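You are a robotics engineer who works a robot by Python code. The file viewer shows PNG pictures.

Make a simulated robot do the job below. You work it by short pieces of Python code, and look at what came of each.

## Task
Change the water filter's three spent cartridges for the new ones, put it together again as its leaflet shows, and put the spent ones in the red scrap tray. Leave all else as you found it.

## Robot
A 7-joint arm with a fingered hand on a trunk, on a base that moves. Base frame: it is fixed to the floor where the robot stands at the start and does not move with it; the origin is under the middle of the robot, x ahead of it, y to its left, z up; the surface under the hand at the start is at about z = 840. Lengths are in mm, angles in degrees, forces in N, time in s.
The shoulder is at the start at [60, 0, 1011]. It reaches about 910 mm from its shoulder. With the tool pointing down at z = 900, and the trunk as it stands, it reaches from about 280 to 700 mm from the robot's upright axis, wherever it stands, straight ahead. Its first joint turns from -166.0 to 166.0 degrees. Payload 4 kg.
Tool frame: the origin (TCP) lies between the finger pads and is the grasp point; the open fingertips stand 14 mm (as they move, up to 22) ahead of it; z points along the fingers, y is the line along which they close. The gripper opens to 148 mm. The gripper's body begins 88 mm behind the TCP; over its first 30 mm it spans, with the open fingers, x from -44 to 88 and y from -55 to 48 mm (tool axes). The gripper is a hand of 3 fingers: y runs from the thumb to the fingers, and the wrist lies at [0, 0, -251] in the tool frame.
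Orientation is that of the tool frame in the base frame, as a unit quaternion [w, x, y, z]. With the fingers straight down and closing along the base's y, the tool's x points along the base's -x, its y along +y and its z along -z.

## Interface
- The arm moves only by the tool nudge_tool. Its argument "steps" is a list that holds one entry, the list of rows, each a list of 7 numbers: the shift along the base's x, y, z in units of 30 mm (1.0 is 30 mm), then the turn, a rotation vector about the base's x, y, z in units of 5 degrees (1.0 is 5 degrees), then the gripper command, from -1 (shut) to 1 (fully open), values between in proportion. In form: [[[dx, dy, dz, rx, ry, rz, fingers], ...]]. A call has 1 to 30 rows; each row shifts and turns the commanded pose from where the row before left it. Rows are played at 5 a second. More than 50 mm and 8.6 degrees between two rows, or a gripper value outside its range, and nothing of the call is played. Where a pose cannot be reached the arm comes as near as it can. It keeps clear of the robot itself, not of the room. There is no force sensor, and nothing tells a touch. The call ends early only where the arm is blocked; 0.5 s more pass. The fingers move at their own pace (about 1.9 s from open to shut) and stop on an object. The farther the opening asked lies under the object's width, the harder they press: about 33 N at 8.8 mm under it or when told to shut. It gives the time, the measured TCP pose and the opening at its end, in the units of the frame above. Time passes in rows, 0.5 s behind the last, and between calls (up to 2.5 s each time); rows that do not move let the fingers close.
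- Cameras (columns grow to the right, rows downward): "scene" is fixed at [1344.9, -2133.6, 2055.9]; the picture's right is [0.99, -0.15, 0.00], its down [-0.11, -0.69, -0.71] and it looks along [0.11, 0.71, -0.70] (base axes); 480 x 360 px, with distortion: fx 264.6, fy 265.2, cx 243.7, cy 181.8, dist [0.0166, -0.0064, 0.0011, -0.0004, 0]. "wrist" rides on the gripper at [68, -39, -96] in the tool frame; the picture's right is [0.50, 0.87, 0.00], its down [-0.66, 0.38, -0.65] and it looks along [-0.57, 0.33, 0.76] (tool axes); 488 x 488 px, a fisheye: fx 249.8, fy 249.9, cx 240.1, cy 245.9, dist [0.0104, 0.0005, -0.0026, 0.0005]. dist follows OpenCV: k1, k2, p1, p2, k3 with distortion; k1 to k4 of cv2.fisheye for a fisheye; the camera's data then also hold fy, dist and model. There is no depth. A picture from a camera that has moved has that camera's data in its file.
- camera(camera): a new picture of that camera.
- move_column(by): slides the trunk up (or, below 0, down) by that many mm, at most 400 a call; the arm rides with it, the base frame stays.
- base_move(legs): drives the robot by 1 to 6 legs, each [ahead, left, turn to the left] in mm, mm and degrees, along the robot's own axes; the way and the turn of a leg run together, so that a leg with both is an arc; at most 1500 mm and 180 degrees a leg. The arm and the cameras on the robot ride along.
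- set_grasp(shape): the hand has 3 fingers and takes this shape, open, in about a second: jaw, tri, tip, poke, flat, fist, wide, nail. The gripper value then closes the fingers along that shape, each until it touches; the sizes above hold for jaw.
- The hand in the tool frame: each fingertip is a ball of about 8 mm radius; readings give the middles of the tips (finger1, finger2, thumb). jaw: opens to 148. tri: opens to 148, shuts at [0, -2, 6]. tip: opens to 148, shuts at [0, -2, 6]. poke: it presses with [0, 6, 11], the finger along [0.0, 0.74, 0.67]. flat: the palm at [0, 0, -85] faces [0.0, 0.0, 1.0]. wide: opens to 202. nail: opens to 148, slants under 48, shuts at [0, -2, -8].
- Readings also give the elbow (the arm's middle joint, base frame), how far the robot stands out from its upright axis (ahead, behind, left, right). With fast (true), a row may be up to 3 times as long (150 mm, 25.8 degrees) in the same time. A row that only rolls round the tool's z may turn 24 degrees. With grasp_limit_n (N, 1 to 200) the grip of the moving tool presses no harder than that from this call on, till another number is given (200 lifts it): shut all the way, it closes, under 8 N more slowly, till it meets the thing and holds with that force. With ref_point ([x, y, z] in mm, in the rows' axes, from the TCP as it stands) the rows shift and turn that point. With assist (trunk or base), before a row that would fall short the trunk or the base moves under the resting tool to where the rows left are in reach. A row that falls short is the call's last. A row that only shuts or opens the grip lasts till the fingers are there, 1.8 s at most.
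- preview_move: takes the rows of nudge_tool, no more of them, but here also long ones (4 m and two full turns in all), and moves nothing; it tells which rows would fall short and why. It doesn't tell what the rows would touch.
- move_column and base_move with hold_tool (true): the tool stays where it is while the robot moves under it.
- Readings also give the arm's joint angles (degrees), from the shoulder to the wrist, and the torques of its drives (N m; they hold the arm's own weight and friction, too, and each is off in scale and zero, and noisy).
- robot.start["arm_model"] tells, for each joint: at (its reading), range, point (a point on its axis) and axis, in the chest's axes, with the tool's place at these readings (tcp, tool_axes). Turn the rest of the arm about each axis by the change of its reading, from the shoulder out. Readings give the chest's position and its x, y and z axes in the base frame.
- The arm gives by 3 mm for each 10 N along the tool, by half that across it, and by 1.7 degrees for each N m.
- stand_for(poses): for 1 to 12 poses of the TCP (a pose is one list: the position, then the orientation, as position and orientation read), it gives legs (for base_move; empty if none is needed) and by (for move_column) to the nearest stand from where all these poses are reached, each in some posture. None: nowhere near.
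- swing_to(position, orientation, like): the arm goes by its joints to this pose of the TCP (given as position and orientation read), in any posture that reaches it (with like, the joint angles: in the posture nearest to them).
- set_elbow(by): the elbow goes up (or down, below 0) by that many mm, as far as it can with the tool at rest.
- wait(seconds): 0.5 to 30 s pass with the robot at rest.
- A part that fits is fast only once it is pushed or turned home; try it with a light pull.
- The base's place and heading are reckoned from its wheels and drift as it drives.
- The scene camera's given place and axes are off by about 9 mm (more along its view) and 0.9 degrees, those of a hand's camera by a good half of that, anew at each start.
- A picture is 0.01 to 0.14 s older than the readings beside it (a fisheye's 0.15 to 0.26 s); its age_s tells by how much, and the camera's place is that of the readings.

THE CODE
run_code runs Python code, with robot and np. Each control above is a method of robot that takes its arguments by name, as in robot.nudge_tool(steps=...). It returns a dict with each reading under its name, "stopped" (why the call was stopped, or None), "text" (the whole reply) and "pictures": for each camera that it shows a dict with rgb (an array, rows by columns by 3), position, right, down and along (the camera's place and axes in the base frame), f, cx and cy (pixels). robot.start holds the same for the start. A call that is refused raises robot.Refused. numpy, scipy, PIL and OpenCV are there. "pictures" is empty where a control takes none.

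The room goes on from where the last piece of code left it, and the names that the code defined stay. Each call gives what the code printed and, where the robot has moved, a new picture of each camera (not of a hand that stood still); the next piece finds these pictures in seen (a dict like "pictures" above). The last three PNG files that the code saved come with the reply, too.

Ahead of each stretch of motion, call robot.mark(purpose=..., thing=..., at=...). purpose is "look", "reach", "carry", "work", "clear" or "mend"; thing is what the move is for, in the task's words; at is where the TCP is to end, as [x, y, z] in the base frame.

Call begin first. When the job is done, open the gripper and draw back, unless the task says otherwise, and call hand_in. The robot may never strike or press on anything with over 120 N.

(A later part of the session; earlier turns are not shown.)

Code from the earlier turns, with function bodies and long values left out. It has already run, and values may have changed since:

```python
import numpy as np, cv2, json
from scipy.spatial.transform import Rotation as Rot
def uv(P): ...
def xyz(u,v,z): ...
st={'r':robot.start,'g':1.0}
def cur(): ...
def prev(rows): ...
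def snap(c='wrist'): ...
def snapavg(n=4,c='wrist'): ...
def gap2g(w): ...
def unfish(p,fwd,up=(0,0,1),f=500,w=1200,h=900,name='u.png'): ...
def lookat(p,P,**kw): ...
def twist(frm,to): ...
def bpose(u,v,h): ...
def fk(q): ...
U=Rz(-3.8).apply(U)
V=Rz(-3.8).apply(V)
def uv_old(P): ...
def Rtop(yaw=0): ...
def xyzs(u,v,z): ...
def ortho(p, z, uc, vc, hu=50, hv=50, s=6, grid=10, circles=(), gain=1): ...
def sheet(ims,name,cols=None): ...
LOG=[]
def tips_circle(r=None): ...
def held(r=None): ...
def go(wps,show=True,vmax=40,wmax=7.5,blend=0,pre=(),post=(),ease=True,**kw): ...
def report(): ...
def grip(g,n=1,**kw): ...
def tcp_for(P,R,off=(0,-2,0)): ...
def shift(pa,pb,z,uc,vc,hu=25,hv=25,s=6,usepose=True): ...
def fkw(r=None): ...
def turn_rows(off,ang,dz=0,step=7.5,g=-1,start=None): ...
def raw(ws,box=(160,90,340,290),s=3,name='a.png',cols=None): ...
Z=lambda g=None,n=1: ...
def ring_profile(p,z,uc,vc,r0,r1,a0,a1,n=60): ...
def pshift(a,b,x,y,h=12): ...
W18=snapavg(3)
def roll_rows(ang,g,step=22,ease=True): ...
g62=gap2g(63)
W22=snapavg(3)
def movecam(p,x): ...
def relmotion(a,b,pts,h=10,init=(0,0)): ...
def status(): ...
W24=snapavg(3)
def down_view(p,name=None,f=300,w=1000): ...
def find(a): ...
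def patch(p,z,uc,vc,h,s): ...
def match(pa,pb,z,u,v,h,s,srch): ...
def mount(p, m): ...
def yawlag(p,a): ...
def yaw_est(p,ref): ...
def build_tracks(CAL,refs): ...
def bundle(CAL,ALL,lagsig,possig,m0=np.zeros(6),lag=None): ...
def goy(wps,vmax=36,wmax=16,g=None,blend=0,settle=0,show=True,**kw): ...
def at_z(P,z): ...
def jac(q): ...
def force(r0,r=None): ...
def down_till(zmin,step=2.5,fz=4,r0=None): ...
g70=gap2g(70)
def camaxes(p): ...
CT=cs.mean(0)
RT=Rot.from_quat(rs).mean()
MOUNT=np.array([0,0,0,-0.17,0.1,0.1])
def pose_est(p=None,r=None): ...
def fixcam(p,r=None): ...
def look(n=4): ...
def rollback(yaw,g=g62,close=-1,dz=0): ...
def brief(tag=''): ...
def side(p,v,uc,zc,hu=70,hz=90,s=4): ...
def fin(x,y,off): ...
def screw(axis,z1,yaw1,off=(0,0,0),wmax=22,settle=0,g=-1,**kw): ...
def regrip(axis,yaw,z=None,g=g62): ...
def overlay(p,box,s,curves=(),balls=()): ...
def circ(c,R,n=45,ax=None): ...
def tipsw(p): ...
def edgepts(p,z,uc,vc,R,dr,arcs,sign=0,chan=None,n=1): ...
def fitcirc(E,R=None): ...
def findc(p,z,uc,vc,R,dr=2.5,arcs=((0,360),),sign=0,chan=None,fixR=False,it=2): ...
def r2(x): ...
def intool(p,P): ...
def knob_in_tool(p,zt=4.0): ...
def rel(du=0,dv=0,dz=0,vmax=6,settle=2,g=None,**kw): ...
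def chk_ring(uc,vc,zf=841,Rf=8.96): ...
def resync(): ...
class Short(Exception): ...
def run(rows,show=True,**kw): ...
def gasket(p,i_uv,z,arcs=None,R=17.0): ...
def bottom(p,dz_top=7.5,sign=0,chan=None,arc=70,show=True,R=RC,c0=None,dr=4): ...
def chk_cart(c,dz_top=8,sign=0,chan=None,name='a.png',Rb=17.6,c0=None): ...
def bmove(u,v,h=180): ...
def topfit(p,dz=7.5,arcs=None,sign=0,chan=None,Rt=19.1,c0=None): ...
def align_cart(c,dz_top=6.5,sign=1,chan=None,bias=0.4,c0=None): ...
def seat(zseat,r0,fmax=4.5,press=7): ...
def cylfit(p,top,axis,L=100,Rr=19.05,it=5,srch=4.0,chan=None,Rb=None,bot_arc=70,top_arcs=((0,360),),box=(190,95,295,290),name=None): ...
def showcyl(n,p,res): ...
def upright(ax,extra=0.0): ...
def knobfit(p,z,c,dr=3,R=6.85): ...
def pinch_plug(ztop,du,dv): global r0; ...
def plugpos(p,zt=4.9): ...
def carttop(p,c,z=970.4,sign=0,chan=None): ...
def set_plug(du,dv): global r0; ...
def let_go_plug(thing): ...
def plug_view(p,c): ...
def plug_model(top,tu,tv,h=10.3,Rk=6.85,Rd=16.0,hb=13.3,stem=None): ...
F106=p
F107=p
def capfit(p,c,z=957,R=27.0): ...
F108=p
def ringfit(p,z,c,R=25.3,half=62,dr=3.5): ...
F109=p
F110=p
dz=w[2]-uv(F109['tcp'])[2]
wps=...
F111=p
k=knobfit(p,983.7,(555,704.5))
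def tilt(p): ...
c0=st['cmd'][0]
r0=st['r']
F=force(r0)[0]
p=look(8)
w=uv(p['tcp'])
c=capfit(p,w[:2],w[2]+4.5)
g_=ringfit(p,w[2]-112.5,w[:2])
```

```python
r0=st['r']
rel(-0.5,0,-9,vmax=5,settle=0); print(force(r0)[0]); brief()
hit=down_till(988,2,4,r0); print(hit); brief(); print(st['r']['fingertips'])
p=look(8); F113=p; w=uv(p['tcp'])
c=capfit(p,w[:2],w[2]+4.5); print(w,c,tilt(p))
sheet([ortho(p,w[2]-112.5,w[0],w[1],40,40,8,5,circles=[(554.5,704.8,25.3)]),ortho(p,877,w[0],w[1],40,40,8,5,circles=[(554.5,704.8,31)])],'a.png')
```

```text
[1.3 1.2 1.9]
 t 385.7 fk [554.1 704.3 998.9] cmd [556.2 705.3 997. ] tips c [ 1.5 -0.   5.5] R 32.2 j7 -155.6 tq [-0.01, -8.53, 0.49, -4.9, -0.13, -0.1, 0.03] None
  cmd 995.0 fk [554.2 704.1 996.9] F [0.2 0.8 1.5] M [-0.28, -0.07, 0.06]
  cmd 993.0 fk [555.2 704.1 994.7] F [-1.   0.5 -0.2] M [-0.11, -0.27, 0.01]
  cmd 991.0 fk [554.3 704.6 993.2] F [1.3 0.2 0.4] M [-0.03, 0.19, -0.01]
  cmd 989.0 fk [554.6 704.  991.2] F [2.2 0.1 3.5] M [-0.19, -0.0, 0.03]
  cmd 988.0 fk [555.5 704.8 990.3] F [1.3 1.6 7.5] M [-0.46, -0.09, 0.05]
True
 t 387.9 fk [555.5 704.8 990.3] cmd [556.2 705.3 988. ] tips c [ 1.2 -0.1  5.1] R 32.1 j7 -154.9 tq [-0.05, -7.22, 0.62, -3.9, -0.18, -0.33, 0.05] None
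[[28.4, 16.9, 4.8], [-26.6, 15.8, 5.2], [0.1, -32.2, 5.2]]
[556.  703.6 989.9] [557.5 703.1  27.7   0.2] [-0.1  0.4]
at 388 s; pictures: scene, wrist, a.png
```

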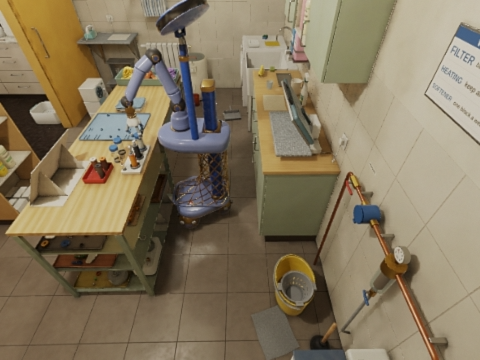

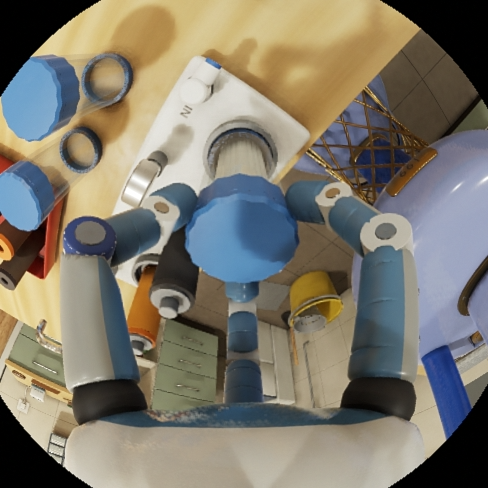

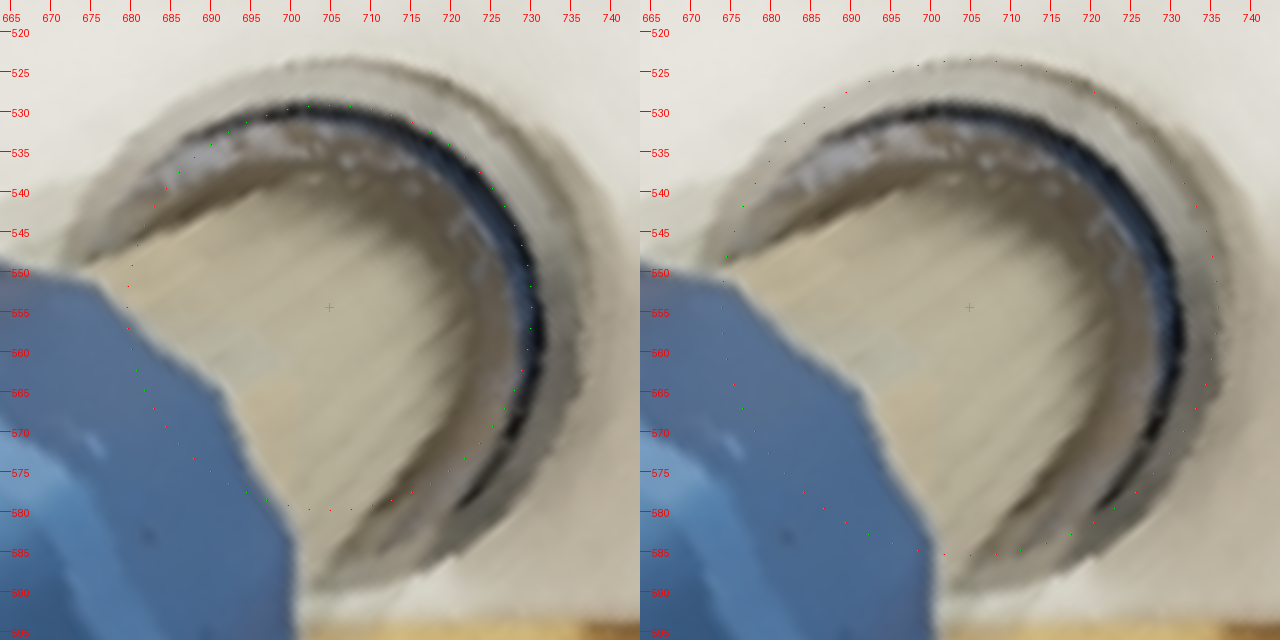

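```python
robot.mark(purpose="work",thing="first housing",at=[float(x) for x in xyz(555,704.8,986)])
AX=xyz(554.8,705.8,0); turned=0
def stroke(AX,yaw1,off=(0,0,0),pitch=2.0,wmax=22,dz=0,**kw):
    global turned
    d=st['yaw']-yaw1; r=screw(AX,st['cmd'][0][2]-d/360*pitch+dz,yaw1,off=off,wmax=wmax,**kw); turned+=d
    print('turned',round(turned),'yaw',st['yaw'],'fk',uv(fkw()[0]),'cmdz',round(st['cmd'][0][2],1),'j7',r['joint angles'][6],'tq7',r['joint torques'][6],'F',force(r0)[0],r['fingertips'])
    return abs(r['joint torques'][6])
t=stroke(AX,66,off=(1,0,0),wmax=15)
if t<0.18: t=stroke(AX,-60,off=(1,0,0))
if t<0.18: t=stroke(AX,-198,off=(1,0,0),settle=1)
p=look(8); F114=p; w=uv(p['tcp'])
c=capfit(p,w[:2],w[2]+4.5); print(w,c,tilt(p))
sheet([ortho(p,w[2]+4.5,w[0],w[1],40,40,8,5,circles=[c[:3]]),ortho(p,877,w[0],w[1],40,40,8,5,circles=[(554.5,704.8,31)])],'a.png')
```

```text
turned 60 yaw 66 fk [553.4 704.1 990.4] cmdz 987.7 j7 -98.2 tq7 0.08 F [ 2.1 -0.3  2.6] [[29.6, 17.1, 6.2], [-26.6, 15.8, 5.2], [0.1, -32.2, 5.2]]
turned 186 yaw -60 fk [553.8 706.4 989.4] cmdz 987.0 j7 24.1 tq7 0.03 F [ 2.8 -0.   1.6] [[29.0, 15.2, 4.7], [-27.3, 14.7, 4.5], [0.1, -32.2, 5.2]]
turned 324 yaw -198 fk [555.2 704.8 988.1] cmdz 986.2 j7 159.1 tq7 0.09 F [ 3.9 -0.8  5.3] [[28.1, 16.1, 5.2], [-28.0, 15.8, 4.9], [0.1, -32.2, 5.2]]
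[555.6 704.4 987.3] [557.6 705.   28.1   0.3] [-0.   0.3]
at 393 s; pictures: scene, wrist, a.png
```

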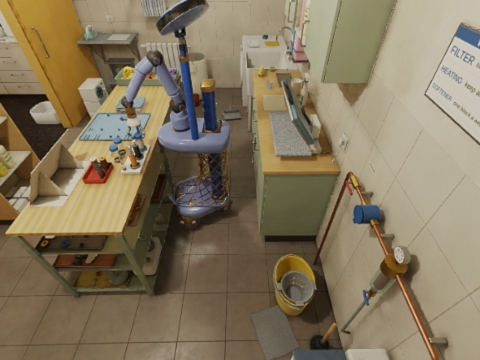

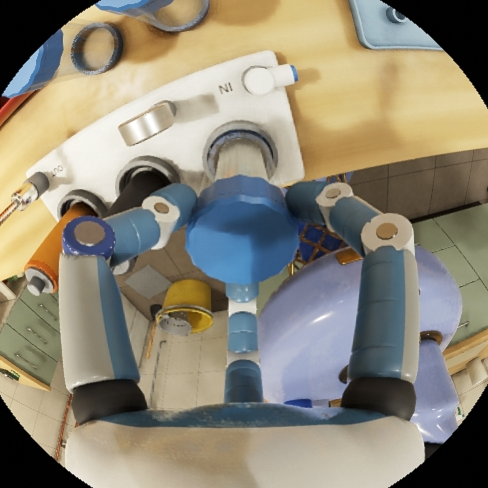

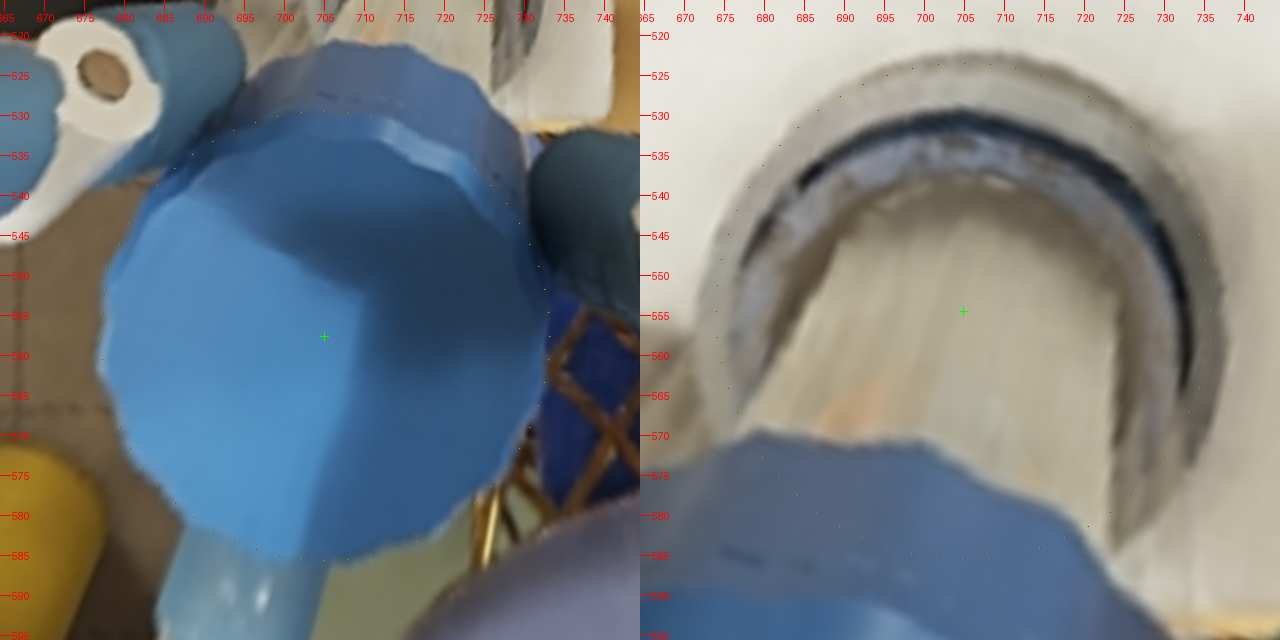

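```python
def capz(p,R0=27.35):
    w=uv(p['tcp']); cp=uv(p['position']); z=w[2]+4.5; a=np.degrees(np.arctan2(cp[1]-w[1],cp[0]-w[0]))
    t=findc(p,z,w[0],w[1],27.4,dr=4,arcs=[(a+75,a+160),(a+200,a+285)],it=3); s=R0/t[2]
    return np.round([cp[0]+(t[0]-cp[0])*s,cp[1]+(t[1]-cp[1])*s,cp[2]+(z-cp[2])*s],1)
for f in (F107,F108,F109,F113,F114): print(capz(f))
AX=xyz(555.0,705.4,0)
regrip(AX,131,z=986.5); r0=st['r']; brief(); print(st['r']['fingertips'])
p=look(6); F115=p; print(capz(p),uv(p['tcp']))
c_,_=tips_circle(); off=(c_[0],c_[1],0); AX1=at_z(st['cmd'][0]+Rtop(st['yaw']).apply(off),0)
t=stroke(AX1,-30,off=off,dz=-0.8)
if t<0.18: t=stroke(AX1,-198,off=off,settle=1)
p=look(8); F116=p; print(capz(p),uv(p['tcp']))
```

```text
[406.2 790.6 992.5]
[403.6 789.6 955.3]
[403.9 788.2 957.3]
[556.8 703.9 995.7]
[555.5 705.6 994.3]
 t 399.6 fk [552.8 704.1 987.3] cmd [555.  705.4 986.5] tips c [1.1 1.4 5.2] R 33.2 j7 -159.4 tq [0.39, -11.08, 1.25, -5.81, 0.0, 0.02, -0.04] None
[[30.2, 17.3, 5.1], [-28.8, 15.8, 4.9], [0.0, -31.8, 5.6]]
[555.4 704.9 995.2] [553.3 703.7 986.7]
turned 485 yaw -30 fk [555.7 707.  986.1] cmdz 984.8 j7 -4.8 tq7 0.04 F [ 1.1 -3.6 -0.3] [[29.6, 17.6, 4.8], [-28.4, 16.0, 4.7], [0.0, -31.8, 5.6]]
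turned 653 yaw -198 fk [553.9 703.6 985.1] cmdz 983.9 j7 158.9 tq7 0.03 F [ 2.4 -3.9  5. ] [[29.2, 17.3, 4.9], [-29.2, 14.9, 5.0], [0.0, -31.8, 5.6]]
[555.1 705.2 993.5] [554.5 703.  984.7]
at 404 s; pictures: scene, wrist
```

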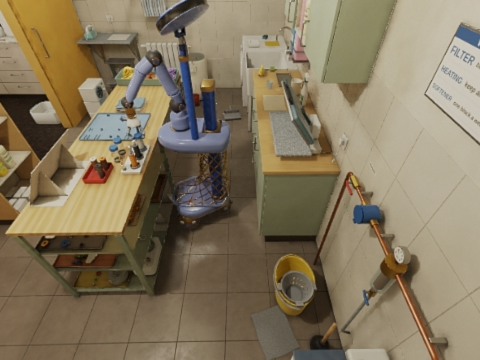

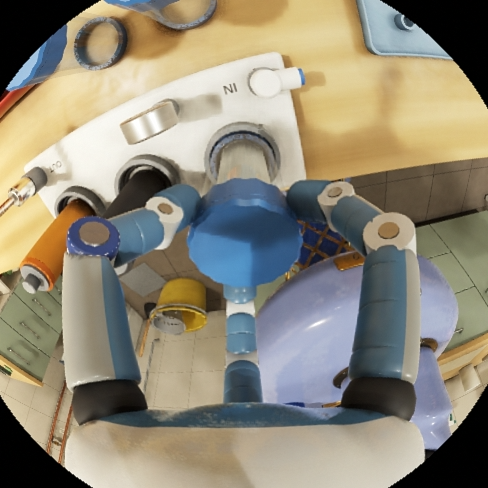

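```python
def yaw_of(R):
    x=(R*Rtop(0).inv()).as_euler('zyx',degrees=True)[0]; return x
prevyaw=None
for i,(r,p_,R) in enumerate(LOG):
    if r['time']>150: break
    w=uv(np.array(r['position'])); c_,Rr=tips_circle(r)
    print(i,r['time'],np.round(w,1),'yaw',round(yaw_of(R),1),'j7',r['joint angles'][6],'R',round(Rr,1),'tq',r['joint torques'][6])
```

```text
0 36.5 [559.1 704.9 988.7] yaw 0.0 j7 -33.4 R 44.4 tq 0.02
1 38.6 [559.4 702.8 986.9] yaw 0.0 j7 -33.4 R 33.1 tq 0.02
2 39.5 [558.9 703.7 988.2] yaw 0.0 j7 -33.3 R 33.1 tq 0.02
3 41.0 [559.3 702.5 986.9] yaw 20.0 j7 -51.7 R 32.7 tq -0.22
4 42.4 [557.7 705.6 988.1] yaw 60.0 j7 -90.9 R 32.6 tq -0.06
5 43.3 [558.6 705.9 989.4] yaw 60.0 j7 -91.1 R 32.6 tq 0.05
6 44.9 [557.9 708.2 989.6] yaw 100.0 j7 -129.9 R 32.6 tq 0.04
7 45.8 [557.7 706.6 993.8] yaw 100.0 j7 -129.4 R 32.5 tq 0.07
8 47.0 [556.9 708.1 988.9] yaw 100.0 j7 -129.8 R 32.5 tq 0.03
9 48.4 [555.5 708.5 988.6] yaw 140.0 j7 -168.2 R 32.5 tq -0.03
10 53.5 [556.4 705.2 990.4] yaw 160.0 j7 144.5 R 39.7 tq 0.0
11 54.6 [556.5 705.4 990.1] yaw 160.0 j7 144.5 R 32.6 tq -0.02
12 56.7 [555.4 705.8 989.7] yaw -90.0 j7 49.3 R 32.6 tq -0.05
13 58.6 [555.1 706.6 990.7] yaw 25.0 j7 -58.3 R 32.6 tq 0.0
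14 60.5 [556.  705.2 991.6] yaw 140.0 j7 -169.0 R 32.5 tq -0.01
15 66.1 [555.5 705.2 991.2] yaw 160.0 j7 143.4 R 33.4 tq -0.02
16 68.6 [554.5 705.8 992.1] yaw -30.0 j7 -6.9 R 32.5 tq -0.04
17 69.0 [554.4 705.8 992.6] yaw -30.0 j7 -6.6 R 32.6 tq -0.01
18 71.2 [554.9 705.3 994. ] yaw 140.0 j7 -169.0 R 32.9 tq -0.02
19 77.1 [555.6 706.1 992.4] yaw 160.0 j7 142.2 R 33.1 tq 0.02
20 79.1 [555.3 705.2 993.1] yaw -70.0 j7 30.2 R 33.0 tq 0.04
21 81.8 [555.9 705.7 997. ] yaw 140.0 j7 -169.7 R 33.2 tq 0.07
22 84.5 [ 557.8  703.6 1131.5] yaw 140.0 j7 -168.0 R 33.2 tq 0.02
23 88.0 [402.7 790.9 969.6] yaw -30.0 j7 -34.1 R 33.2 tq -0.02
24 89.0 [404.8 790.9 962.4] yaw -30.0 j7 -34.5 R 33.2 tq 0.03
25 89.5 [404.8 791.1 959.7] yaw -30.0 j7 -34.8 R 33.2 tq -0.01
26 90.0 [404.3 790.8 955.3] yaw -30.0 j7 -34.9 R 33.2 tq 0.04
27 90.5 [405.5 791.2 955.2] yaw -30.0 j7 -35.0 R 32.8 tq -0.02
28 91.7 [405.9 791.7 952.9] yaw -30.0 j7 -35.1 R 43.1 tq 0.01
29 95.1 [ 556.4  615.8 1028.7] yaw 160.0 j7 150.0 R 43.4 tq -0.02
30 96.4 [555.9 610.8 985. ] yaw 138.0 j7 164.4 R 41.2 tq -0.02
31 98.2 [556.  610.4 984.5] yaw 138.0 j7 164.3 R 32.5 tq 0.06
32 99.6 [555.4 610.1 985.2] yaw 170.0 j7 138.0 R 32.7 tq -0.09
33 103.3 [555.6 608.5 987.2] yaw 146.0 j7 -157.8 R 32.9 tq -0.01
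34 109.2 [554.7 611.  986.4] yaw 138.0 j7 164.7 R 32.9 tq 0.0
35 113.3 [555.8 610.1 988.7] yaw 146.0 j7 -158.6 R 32.0 tq 0.03
36 119.3 [556.2 609.7 989. ] yaw 138.0 j7 165.5 R 32.4 tq 0.0
37 123.5 [555.2 611.6 992.7] yaw 152.0 j7 -164.3 R 32.3 tq 0.05
38 124.0 [555.8 610.8 995.4] yaw 152.0 j7 -164.3 R 32.3 tq 0.04
39 126.7 [ 554.9  611.9 1127.3] yaw 152.0 j7 -167.2 R 32.1 tq 0.02
40 130.4 [404.2 700.3 957.6] yaw -30.0 j7 -17.4 R 32.3 tq -0.02
41 131.0 [405.1 700.8 954.8] yaw -30.0 j7 -17.5 R 32.3 tq -0.02
42 131.5 [403.5 699.1 951.5] yaw -30.0 j7 -17.6 R 32.3 tq -0.01
43 132.2 [404.  700.  951.5] yaw -30.0 j7 -17.8 R 32.2 tq 0.0
44 133.6 [405.4 700.3 950.6] yaw -30.0 j7 -17.7 R 42.5 tq 0.02
45 137.2 [ 556.5  513.9 1035. ] yaw 155.0 j7 170.2 R 41.5 tq 0.0
46 138.6 [556.3 515.6 986. ] yaw 150.0 j7 168.3 R 40.0 tq 0.0
47 139.7 [555.7 515.8 985.7] yaw 150.0 j7 168.3 R 32.6 tq 0.01
48 141.2 [556.9 515.  985.6] yaw -178.0 j7 140.9 R 32.1 tq -0.13
49 145.0 [555.7 512.1 987.5] yaw 160.0 j7 -154.2 R 31.9 tq 0.0
at 404 s; pictures: none, as the robot has not moved
```

```python
out=[]
for n,v in list(globals().items()):
    if isinstance(v,dict) and 'rgb' in v:
        t=v['r']['time'] if 'r' in v else None
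        out.append((n,t,np.round(uv(v['position']),0).tolist(),'tcp' in v))
for o in out[:45]: print(o)
```

```text
('p', 403.9, [481.0, 727.0, 1082.0], True)
('S0', None, [1278.0, -796.0, 2056.0], False)
('W0', None, [-181.0, 1022.0, 1163.0], False)
('S', None, [1278.0, -796.0, 2056.0], False)
('W1', None, [-242.0, 1067.0, 1113.0], False)
('U1', None, [-242.0, 1067.0, 1113.0], False)
('W2', None, [-219.0, 726.0, 1113.0], False)
('U2', None, [-219.0, 726.0, 1113.0], False)
('Ulab', None, [-219.0, 726.0, 1113.0], False)
('W3', None, [-194.0, 352.0, 1113.0], False)
('U3', None, [-194.0, 352.0, 1113.0], False)
('Sa', None, [1278.0, -796.0, 2056.0], False)
('W4', None, [778.0, 6.0, 1112.0], False)
('W5', None, [726.0, 596.0, 1251.0], False)
('U5', None, [726.0, 596.0, 1251.0], False)
('U2m', None, [-219.0, 726.0, 1113.0], False)
('W6', None, [658.0, 879.0, 1250.0], False)
('U6', None, [658.0, 879.0, 1250.0], False)
('W7', None, [612.0, 789.0, 1236.0], False)
('U7', None, [612.0, 789.0, 1236.0], False)
('W8', None, [641.0, 708.0, 1138.0], False)
('U8', None, [641.0, 708.0, 1138.0], False)
('W9', None, [636.0, 703.0, 1084.0], False)
('W10', None, [635.0, 704.0, 1082.0], False)
('f', 393.2, [481.0, 728.0, 1084.0], True)
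('W11', None, [636.0, 702.0, 1086.0], False)
('W12', None, [632.0, 730.0, 1084.0], False)
('W13', None, [597.0, 774.0, 1084.0], False)
('W14', None, [598.0, 773.0, 1085.0], False)
('W15', None, [542.0, 784.0, 1085.0], False)
('W16', None, [543.0, 782.0, 1089.0], False)
('W17', None, [544.0, 785.0, 1086.0], False)
('W18', None, [494.0, 760.0, 1084.0], False)
('W19', None, [481.0, 732.0, 1085.0], False)
('W20', None, [555.0, 628.0, 1086.0], False)
('W21', None, [625.0, 738.0, 1086.0], False)
('W22', None, [494.0, 755.0, 1088.0], False)
('W22c', None, [496.0, 758.0, 1086.0], False)
('W23', None, [623.0, 667.0, 1087.0], False)
('W24', None, [495.0, 754.0, 1090.0], False)
('W25', None, [583.0, 632.0, 1090.0], False)
('W26', None, [494.0, 756.0, 1093.0], False)
('W27', None, [497.0, 755.0, 1227.0], False)
('U27', None, [497.0, 755.0, 1227.0], False)
('q', 344.1, [634.0, 611.0, 1109.0], True)
at 404 s; pictures: none, as the robot has not moved
```

```python
print(MOUNT)
def addtcp(p):
    q=dict(p); Rc=Rot.from_matrix(np.array([p['right'],p['down'],p['along']]).T); R=Rc*RT.inv(); q['tcp']=np.array(p['position'])-R.apply(CT); q['R']=R
    return q
for n in ['W9','W10','W11','W12','W13','W14','W15','W17','W18','W19','W20','W21','W22','W23','W24','W25']:
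    q=mount(addtcp(globals()[n]),MOUNT); q['tcp']=addtcp(globals()[n])['tcp']
    try: print(n,capz(q),uv(q['tcp']))
    except Exception as e: print(n,e)
```

```text
[ 0.   0.   0.  -0.2  0.1  0.1]
W9 [553.5 704.9 986.8] [558.  703.3 987.4]
W10 [551.4 705.6 986. ] [557.2 703.9 985.6]
W11 [554.3 704.2 989.6] [557.9 702.5 988.8]
W12 [553.9 704.1 989.8] [558.1 703.4 987.7]
W13 [552.7 703.2 987.2] [557.4 706.6 987.4]
W14 [554.5 702.5 987.2] [559.1 705.6 987.8]
W15 [554.6 704.6 989.6] [556.  707.4 988.3]
W17 [556.3 705.4 990.4] [557.9 708.4 989.1]
W18 [554.6 707.3 989.6] [554.6 709.9 987.3]
W19 [554.  706.2 990.4] [554.6 704.6 988.5]
W20 [553.2 710.3 988.3] [554.4 706.3 989.8]
W21 [554.2 704.1 991.3] [554.2 704.5 990. ]
W22 [554.1 706.  993. ] [554.6 704.9 991.4]
W23 [560.  703.7 997.6] [555.  705.7 990.6]
W24 [555.5 705.2 995.1] [555.2 704.6 993.6]
W25 [554.6 707.  993.9] [556.1 705.6 993. ]
at 404 s; pictures: none, as the robot has not moved
```

```python
def next_grip(AX,yaw,z):
    global r0,off,AX1
    regrip(AX,yaw,z=z); r0=st['r']; p=look(4); print('regrip: cap',capz(p),'tcp',uv(p['tcp']),st['r']['fingertips'],'j7',r0['joint angles'][6],r0['joint torques'][6])
    c_,_=tips_circle(); off=(c_[0],c_[1],0); AX1=at_z(st['cmd'][0]+Rtop(st['yaw']).apply(off),0); return p
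AX=xyz(556.0,706.0,0)
F117=next_grip(AX,134,987.0)
t=stroke(AX1,-30,off=off,dz=-1.0)
if t<0.18: t=stroke(AX1,-200,off=off,settle=1)
p=look(8); F118=p; print(capz(p),uv(p['tcp']))
sheet([overlay(f,(170,105,315,300),4) for f in (F114,F116,F118,W18,W22,W24)],'a.png',3)
```

```text
regrip: cap [555.9 704.5 992.8] tcp [554.4 704.7 988.3] [[27.2, 15.9, 4.7], [-29.1, 16.6, 5.8], [0.2, -31.2, 5.5]] j7 -163.2 -0.02
turned 817 yaw -30 fk [556.3 704.7 987.6] cmdz 985.1 j7 -3.5 tq7 -0.01 F [-4.3  2.4  0.1] [[26.1, 15.3, 4.9], [-29.9, 16.6, 6.1], [0.2, -31.2, 5.5]]
turned 987 yaw -200 fk [554.  705.7 986.5] cmdz 984.1 j7 160.9 tq7 0.02 F [-2.7  0.9  1. ] [[28.7, 15.8, 4.5], [-29.3, 16.8, 4.6], [0.2, -31.2, 5.5]]
[555.9 705.7 991.2] [554.3 704.8 986.2]
at 414 s; pictures: scene, wrist, a.png
```

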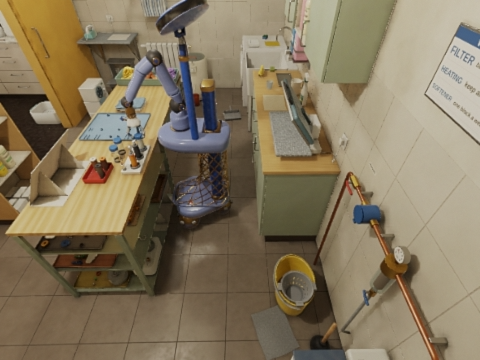

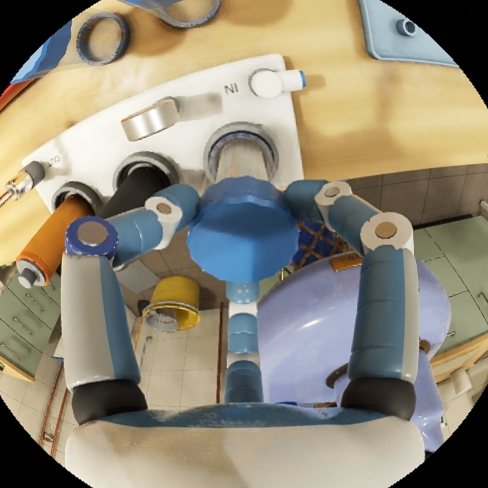

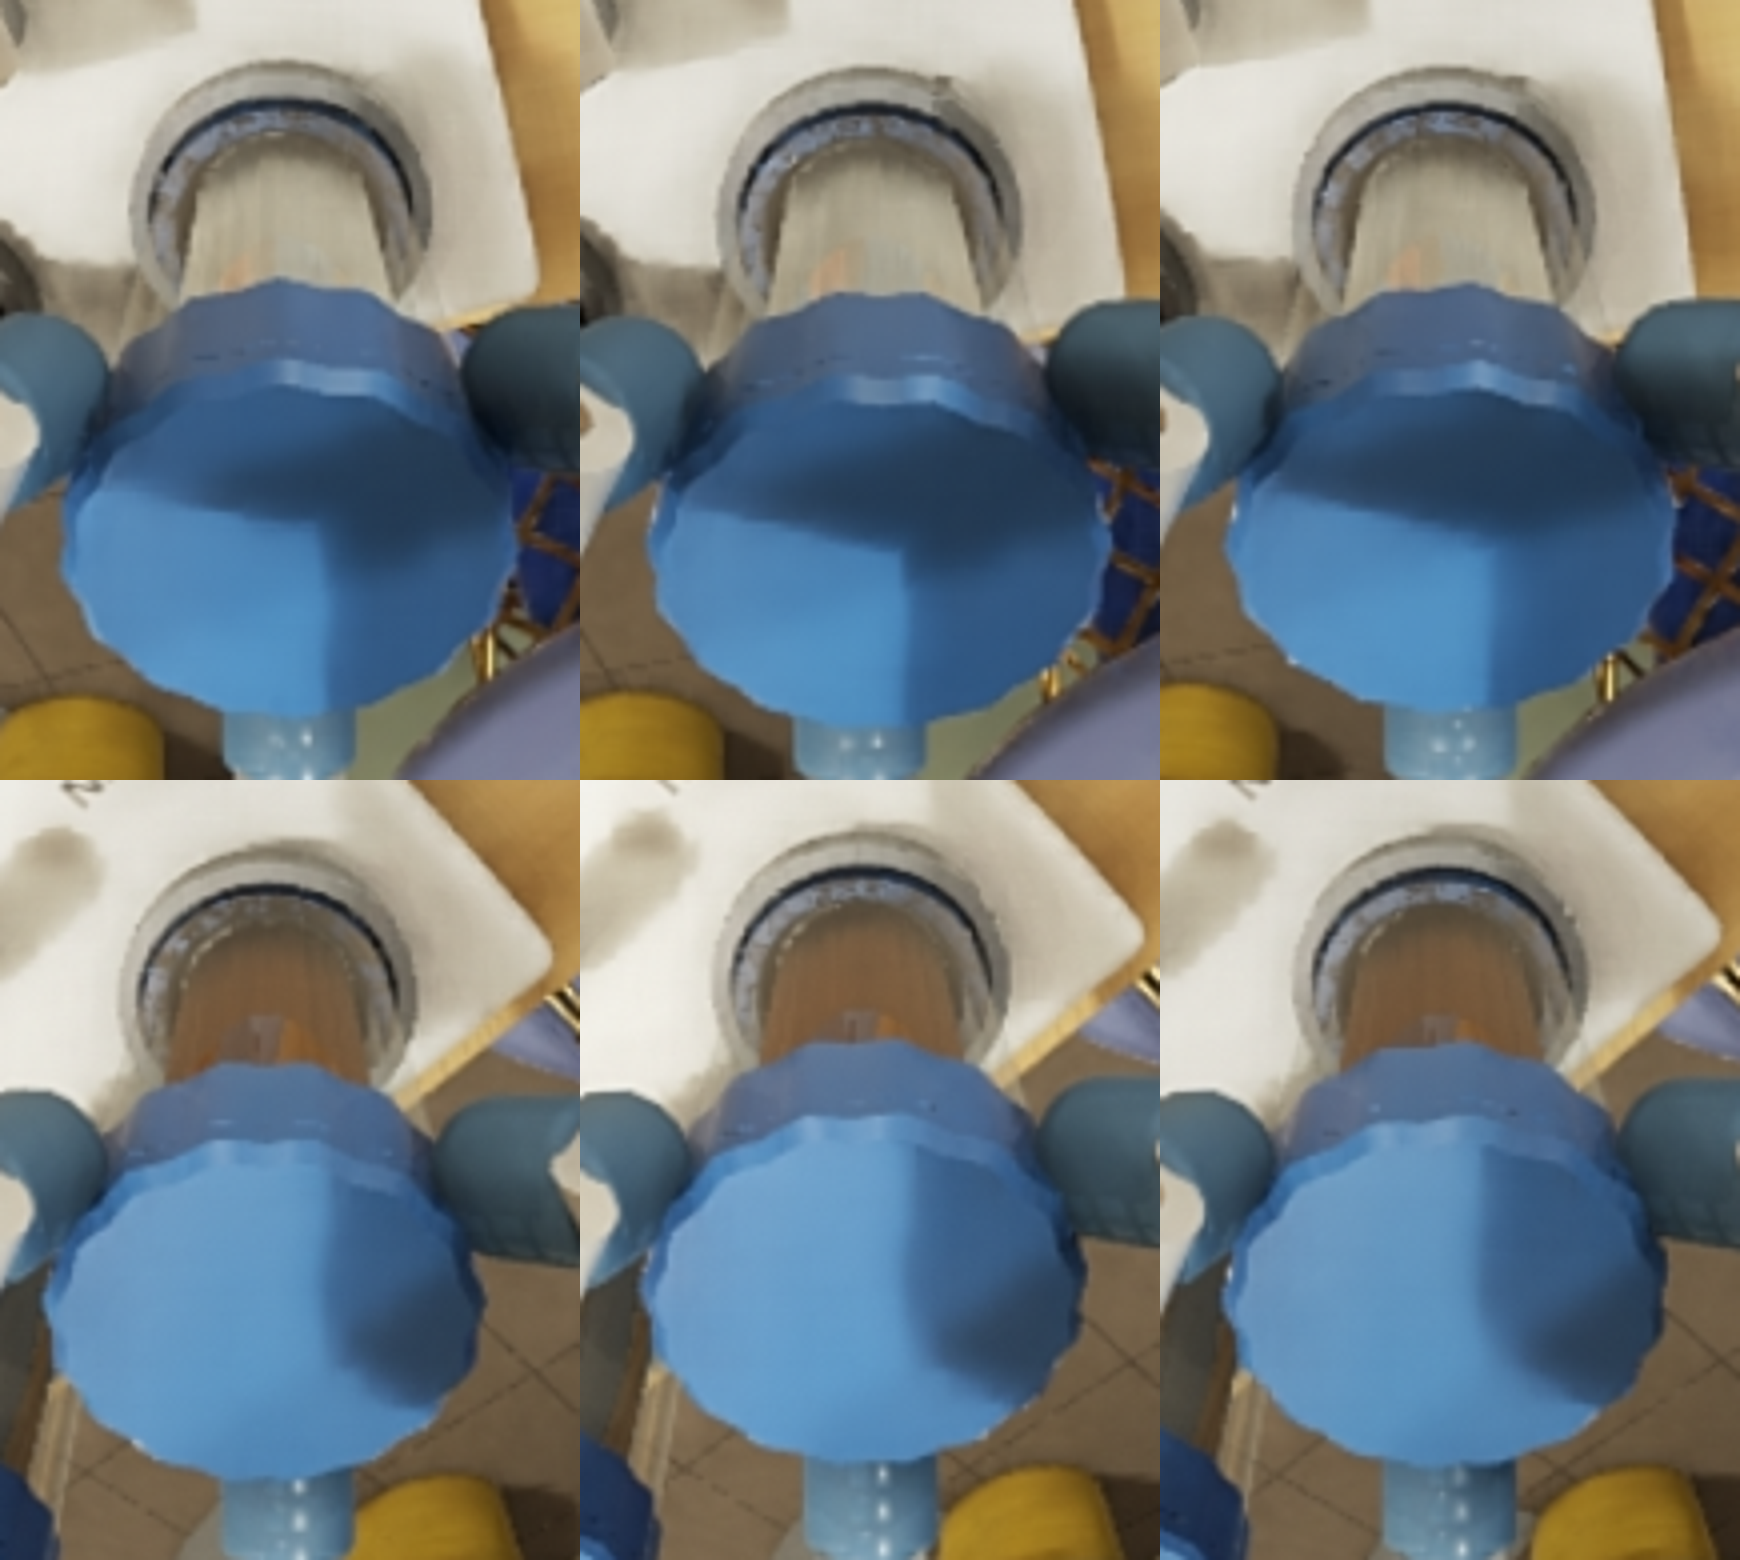

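```python
def regrip(axis,yaw,z=None,g=g62,**kw):
    p=st['cmd'][0]; d=(at_z(axis,p[2] if z is None else z)-p)/30
    rows=[[0,0,0,0,0,0,g],[*map(float,d),0,0,0,g]]+roll_rows(yaw-st['yaw'],g,step=23.5)+[[0,0,0,0,0,0,g],[0,0,0,0,0,0,-1]]; st['yaw']=yaw
    return run(rows,False,**kw)
def next_grip(AX,yaw,z,**kw):
    global r0,off,AX1
    regrip(AX,yaw,z=z,**kw); r0=st['r']; p=look(4); print('regrip: cap',capz(p),'tcp',uv(p['tcp']),st['r']['fingertips'],'j7',r0['joint angles'][6],r0['joint torques'][6])
    c_,_=tips_circle(); off=(c_[0],c_[1],0); AX1=at_z(st['cmd'][0]+Rtop(st['yaw']).apply(off),0); return p
AX=xyz(556.5,706.0,0)
F119=next_grip(AX,134,985.0,grasp_limit_n=9)
t=stroke(AX1,134-70,off=off,dz=-1.0)
while t<0.14 and st['yaw']>-199:
    t=stroke(AX1,max(-200,st['yaw']-44),off=off)
p=look(8); F120=p; print(capz(p),uv(p['tcp']))
sheet([overlay(f,(170,105,315,300),4) for f in (F119,F120)],'a.png',2)
```

```text
regrip: cap [556.7 704.6 990.5] tcp [556.1 704.4 986.2] [[28.8, 17.8, 5.6], [-28.3, 16.3, 6.1], [0.1, -34.5, 5.1]] j7 -162.7 0.0
turned 1057 yaw 64 fk [553.8 704.6 986.3] cmdz 983.6 j7 -95.0 tq7 0.07 F [ 2.4 -0.2  2. ] [[30.5, 15.7, 4.7], [-28.3, 16.3, 6.1], [0.1, -34.5, 5.1]]
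turned 1101 yaw 20 fk [553.5 704.8 986.5] cmdz 983.4 j7 -53.5 tq7 0.43 F [ 2.1 -0.3  1.6] [[31.8, 13.8, 5.4], [-26.3, 19.4, 5.2], [1.0, -34.2, 6.1]]
[555.4 703.5 990.2] [554.4 704.2 985.9]
at 423 s; pictures: scene, wrist, a.png
```

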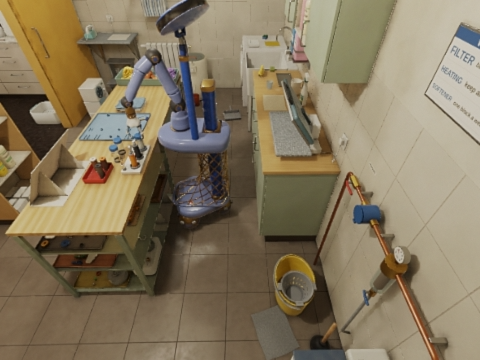

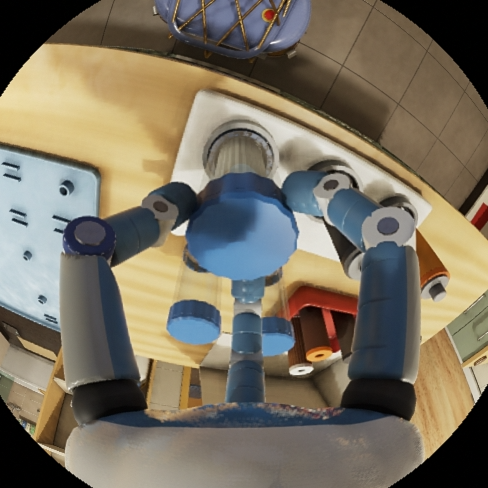

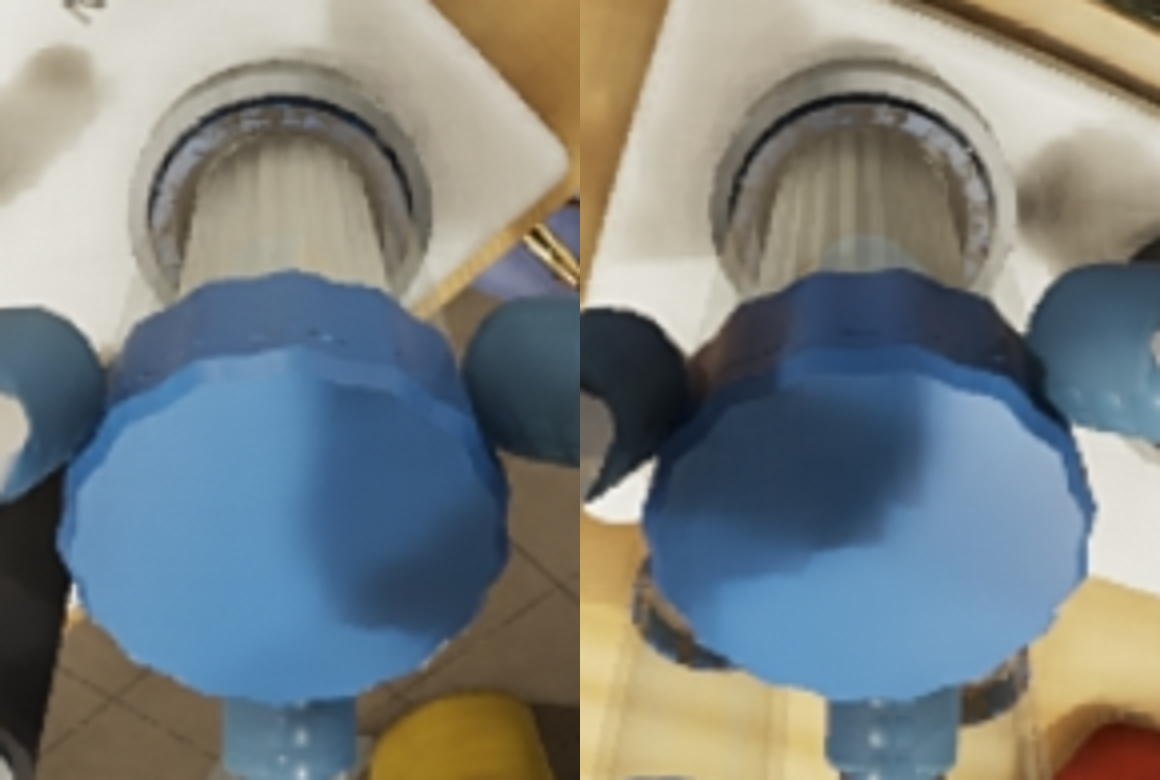

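```python
sheet([ortho(f,868,545,640,75,170,4,10) for f in (F106,F120)],'a.png',1)
```

```text
at 423 s; pictures: a.png
```

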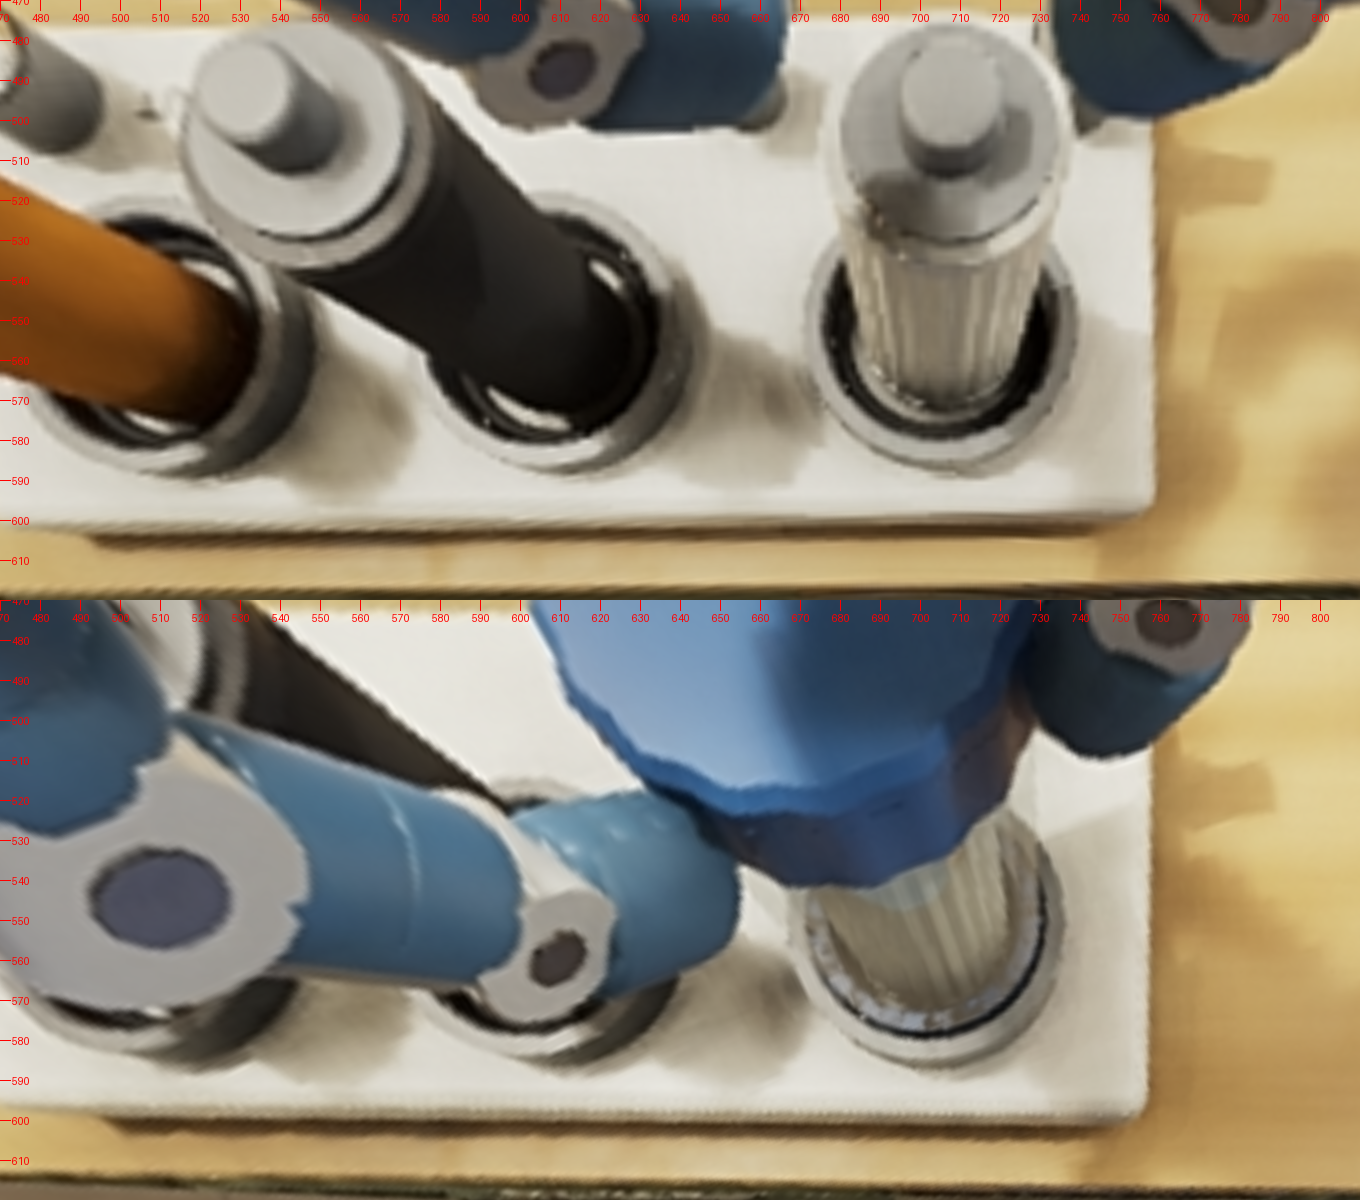

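```python
def lobes(p,c=None):
    c=capz(p) if c is None else c; cp=uv(p['position']); a=np.degrees(np.arctan2(cp[1]-c[1],cp[0]-c[0]))
    E=edgepts(p,c[2],c[0],c[1],27.35,2.5,[(a+80,a+280)],n=4); d=E[:,:2]-c[:2]; an=np.arctan2(d[:,1],d[:,0]); rr=np.hypot(*d.T); ok=np.abs(rr-27.35)<1.3; an,rr=an[ok],rr[ok]
    res=[]
    for n in (14,15,16,18):
        A=np.c_[np.ones_like(an),np.cos(an),np.sin(an),np.cos(n*an),np.sin(n*an)]; x=np.linalg.lstsq(A,rr,rcond=None)[0]
        res.append((n,round(float(np.hypot(x[3],x[4])),2),round(float(np.degrees(np.arctan2(x[4],x[3]))/n%(360/n)),1)))
    return res
def fixold(n):
    q=mount(addtcp(globals()[n]),MOUNT); q['tcp']=addtcp(globals()[n])['tcp']; return q
for n in ['W9','W10','W11','W12','W13','W18']: print(n,lobes(fixold(n)))
for n in ['F113','F114','F115','F116','F117','F118','F119','F120']: print(n,lobes(globals()[n]))
ims=[]
for q in (fixold('W10'),fixold('W12'),F120):
    c=capz(q); ims.append(ortho(q,c[2],c[0]+5,c[1],38,38,8,5,gain=1.5))
sheet(ims,'a.png')
```

```text
W9 [(14, 0.14, 21.2), (15, 0.19, 3.1), (16, 0.45, 11.6), (18, 0.15, 16.5)]
W10 [(14, 0.14, 21.5), (15, 0.22, 1.2), (16, 0.4, 11.6), (18, 0.16, 17.8)]
W11 [(14, 0.12, 24.5), (15, 0.17, 1.7), (16, 0.36, 11.6), (18, 0.07, 0.1)]
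W12 [(14, 0.2, 13.7), (15, 0.02, 17.9), (16, 0.28, 3.7), (18, 0.16, 5.0)]
W13 [(14, 0.05, 5.4), (15, 0.3, 15.3), (16, 0.43, 6.5), (18, 0.18, 2.7)]
W18 [(14, 0.08, 11.6), (15, 0.21, 21.1), (16, 0.45, 16.4), (18, 0.05, 5.0)]
F113 [(14, 0.11, 21.5), (15, 0.25, 20.7), (16, 0.3, 16.7), (18, 0.06, 17.5)]
F114 [(14, 0.12, 21.0), (15, 0.12, 10.0), (16, 0.32, 6.8), (18, 0.13, 3.1)]
F115 [(14, 0.07, 6.3), (15, 0.13, 9.8), (16, 0.32, 8.3), (18, 0.12, 1.5)]
F116 [(14, 0.29, 7.9), (15, 0.11, 13.5), (16, 0.4, 14.8), (18, 0.04, 17.5)]
F117 [(14, 0.1, 11.0), (15, 0.25, 20.4), (16, 0.42, 15.9), (18, 0.05, 14.2)]
F118 [(14, 0.11, 9.3), (15, 0.19, 23.7), (16, 0.31, 19.9), (18, 0.1, 8.5)]
F119 [(14, 0.13, 7.2), (15, 0.31, 0.6), (16, 0.35, 19.7), (18, 0.1, 17.9)]
F120 [(14, 0.02, 18.9), (15, 0.28, 19.9), (16, 0.36, 9.6), (18, 0.04, 15.6)]
at 423 s; pictures: a.png
```

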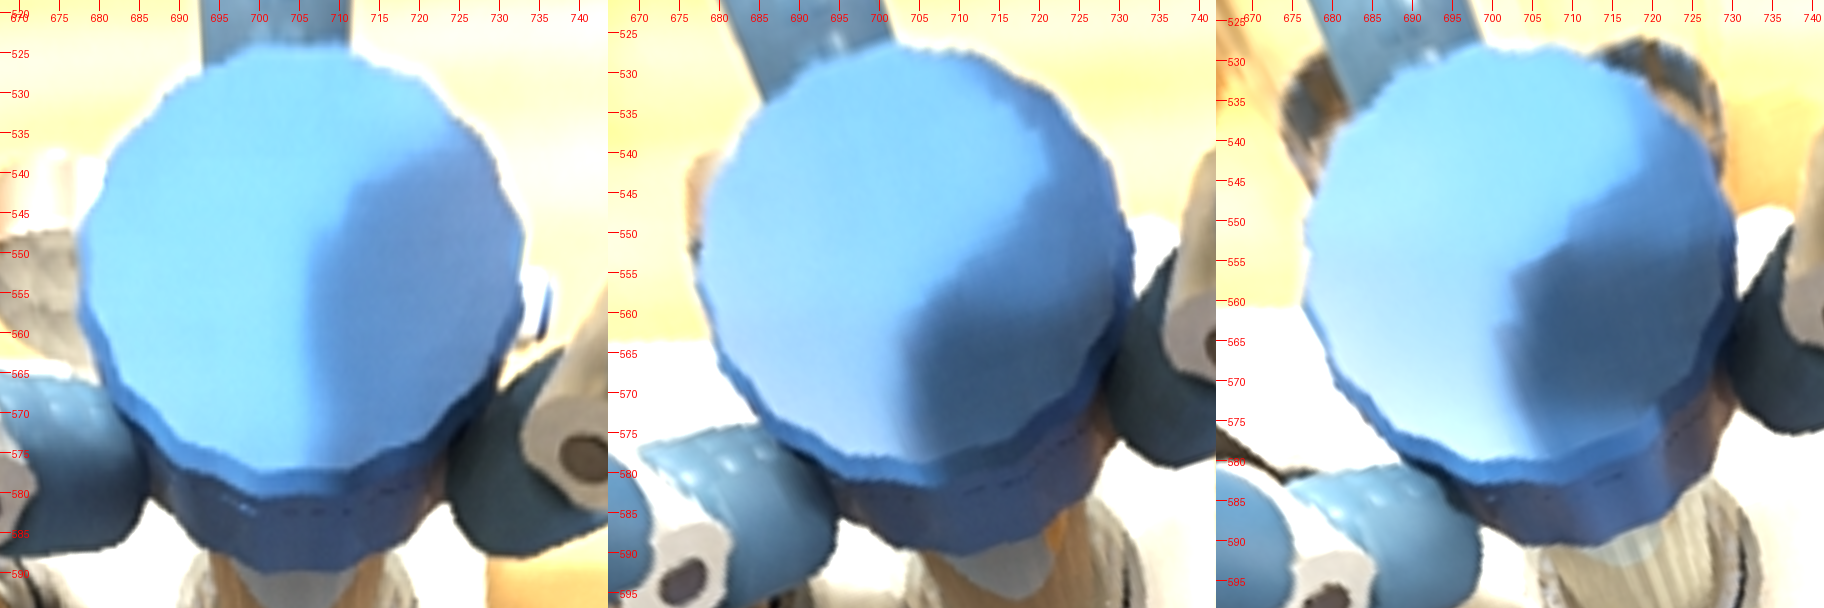

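```python
for i,(r,p_,R) in list(enumerate(LOG))[45:68]:
    w=uv(np.array(r['position'])); c_,Rr=tips_circle(r)
    print(i,r['time'],np.round(w,1),'yaw',round(yaw_of(R),1),'j7',r['joint angles'][6],'R',round(Rr,1),'tq',r['joint torques'][6])
for n,v in list(globals().items()):
    if isinstance(v,dict) and 'rgb' in v and n[0]=='W' and n[1:3].isdigit() and 27<int(n[1:3])<50:
        q=fixold(n); print(n,uv(q['tcp']),round(yaw_of(q['R'])))
```

```text
45 137.2 [ 556.5  513.9 1035. ] yaw 155.0 j7 170.2 R 41.5 tq 0.0
46 138.6 [556.3 515.6 986. ] yaw 150.0 j7 168.3 R 40.0 tq 0.0
47 139.7 [555.7 515.8 985.7] yaw 150.0 j7 168.3 R 32.6 tq 0.01
48 141.2 [556.9 515.  985.6] yaw -178.0 j7 140.9 R 32.1 tq -0.13
49 145.0 [555.7 512.1 987.5] yaw 160.0 j7 -154.2 R 31.9 tq 0.0
50 151.3 [555.2 518.6 985.9] yaw 150.0 j7 167.6 R 33.4 tq 0.0
51 155.3 [555.  517.8 987.2] yaw 160.0 j7 -155.4 R 32.8 tq 0.02
52 162.0 [554.5 515.9 986.6] yaw 150.0 j7 168.7 R 32.5 tq -0.08
53 166.3 [557.5 516.5 990.8] yaw 163.0 j7 -157.4 R 32.8 tq 0.03
54 166.9 [556.5 516.8 994.6] yaw 163.0 j7 -157.5 R 32.2 tq 0.0
55 169.5 [ 556.   516.4 1125.8] yaw 163.0 j7 -162.5 R 32.2 tq 0.04
56 173.0 [404.4 614.1 955.5] yaw 0.0 j7 -31.3 R 32.2 tq 0.04
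57 173.5 [404.5 613.5 952.1] yaw 0.0 j7 -31.3 R 32.2 tq 0.04
58 174.0 [403.4 613.  952.1] yaw 0.0 j7 -31.3 R 32.2 tq 0.03
59 174.6 [403.6 612.6 951.6] yaw 0.0 j7 -31.2 R 32.2 tq 0.07
60 175.9 [405.9 611.4 949.4] yaw 0.0 j7 -31.2 R 42.4 tq 0.01
61 179.2 [ 556.4  706.  1000.4] yaw 0.0 j7 -30.0 R 20.7 tq 0.02
62 180.5 [556.1 705.5 990.5] yaw 0.0 j7 -30.2 R 18.5 tq -0.05
63 181.3 [554.7 705.1 989.4] yaw 0.0 j7 -30.3 R 18.5 tq -0.01
64 182.3 [554.7 705.4 989.9] yaw 0.0 j7 -30.2 R 15.0 tq 0.02
65 183.4 [554.4 704.4 991.8] yaw 0.0 j7 -30.1 R 14.7 tq 0.02
66 184.9 [ 555.5  704.9 1022. ] yaw 0.0 j7 -29.3 R 14.7 tq 0.02
67 187.8 [453.9 897.  894.4] yaw 0.0 j7 -74.2 R 14.4 tq 0.04
W28 [402.8 789.5 969.5] -30
W29 [405.  790.1 960.3] -30
W30 [403.5 790.9 953.7] -30
W31 [ 554.9  615.1 1027.8] 160
at 423 s; pictures: none, as the robot has not moved
```

```python
robot.mark(purpose="clear",thing="first housing",at=[float(x) for x in xyz(556,705,1022)])
c0=st['cmd'][0]
run([[0,0,0,0,0,0,g70]],False); print(st['r']['fingertips'])
robot.mark(purpose="reach",thing="second housing",at=[float(x) for x in xyz(404.5,697,952)])
goy([(c0+[0,0,38],None,g70,18),(xyz(480,701,1024),10,g70),(xyz(405,697,1008),3,g70,28),(xyz(405,697,982),3,g70,14)],vmax=32,blend=.8,settle=3,show=False)
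p=look(8); F121=p; brief(); w=uv(p['tcp']); print(w)
c=capfit(p,(403.5,697),z=956.5); print(c, capz(dict(p,tcp=xyz(c[0],c[1],952.5))), ringfit(p,840,c[:2]))
sheet([ortho(p,956.5,c[0],c[1],45,45,7,5,circles=[c[:3]]),ortho(p,840,c[0],c[1],45,45,7,5,circles=[(c[0],c[1],25.3)])],'a.png')
```

```text
[[36.8, 21.6, 5.4], [-35.7, 21.5, 5.8], [0.8, -42.5, 5.9]]
 t 427.9 fk [403.1 697.1 984.3] cmd [405. 697. 982.] tips c [ 0.6 -0.2  5.7] R 42.3 j7 -44.8 tq [0.13, -15.53, 0.36, -4.78, -0.07, 0.04, 0.01] None
[403.5 695.9 983.8]
[400.8 697.4  27.7   0.3] [401.6 697.4 957.8] [402.  698.2  25.3   0.2]
at 428 s; pictures: scene, wrist, a.png
```

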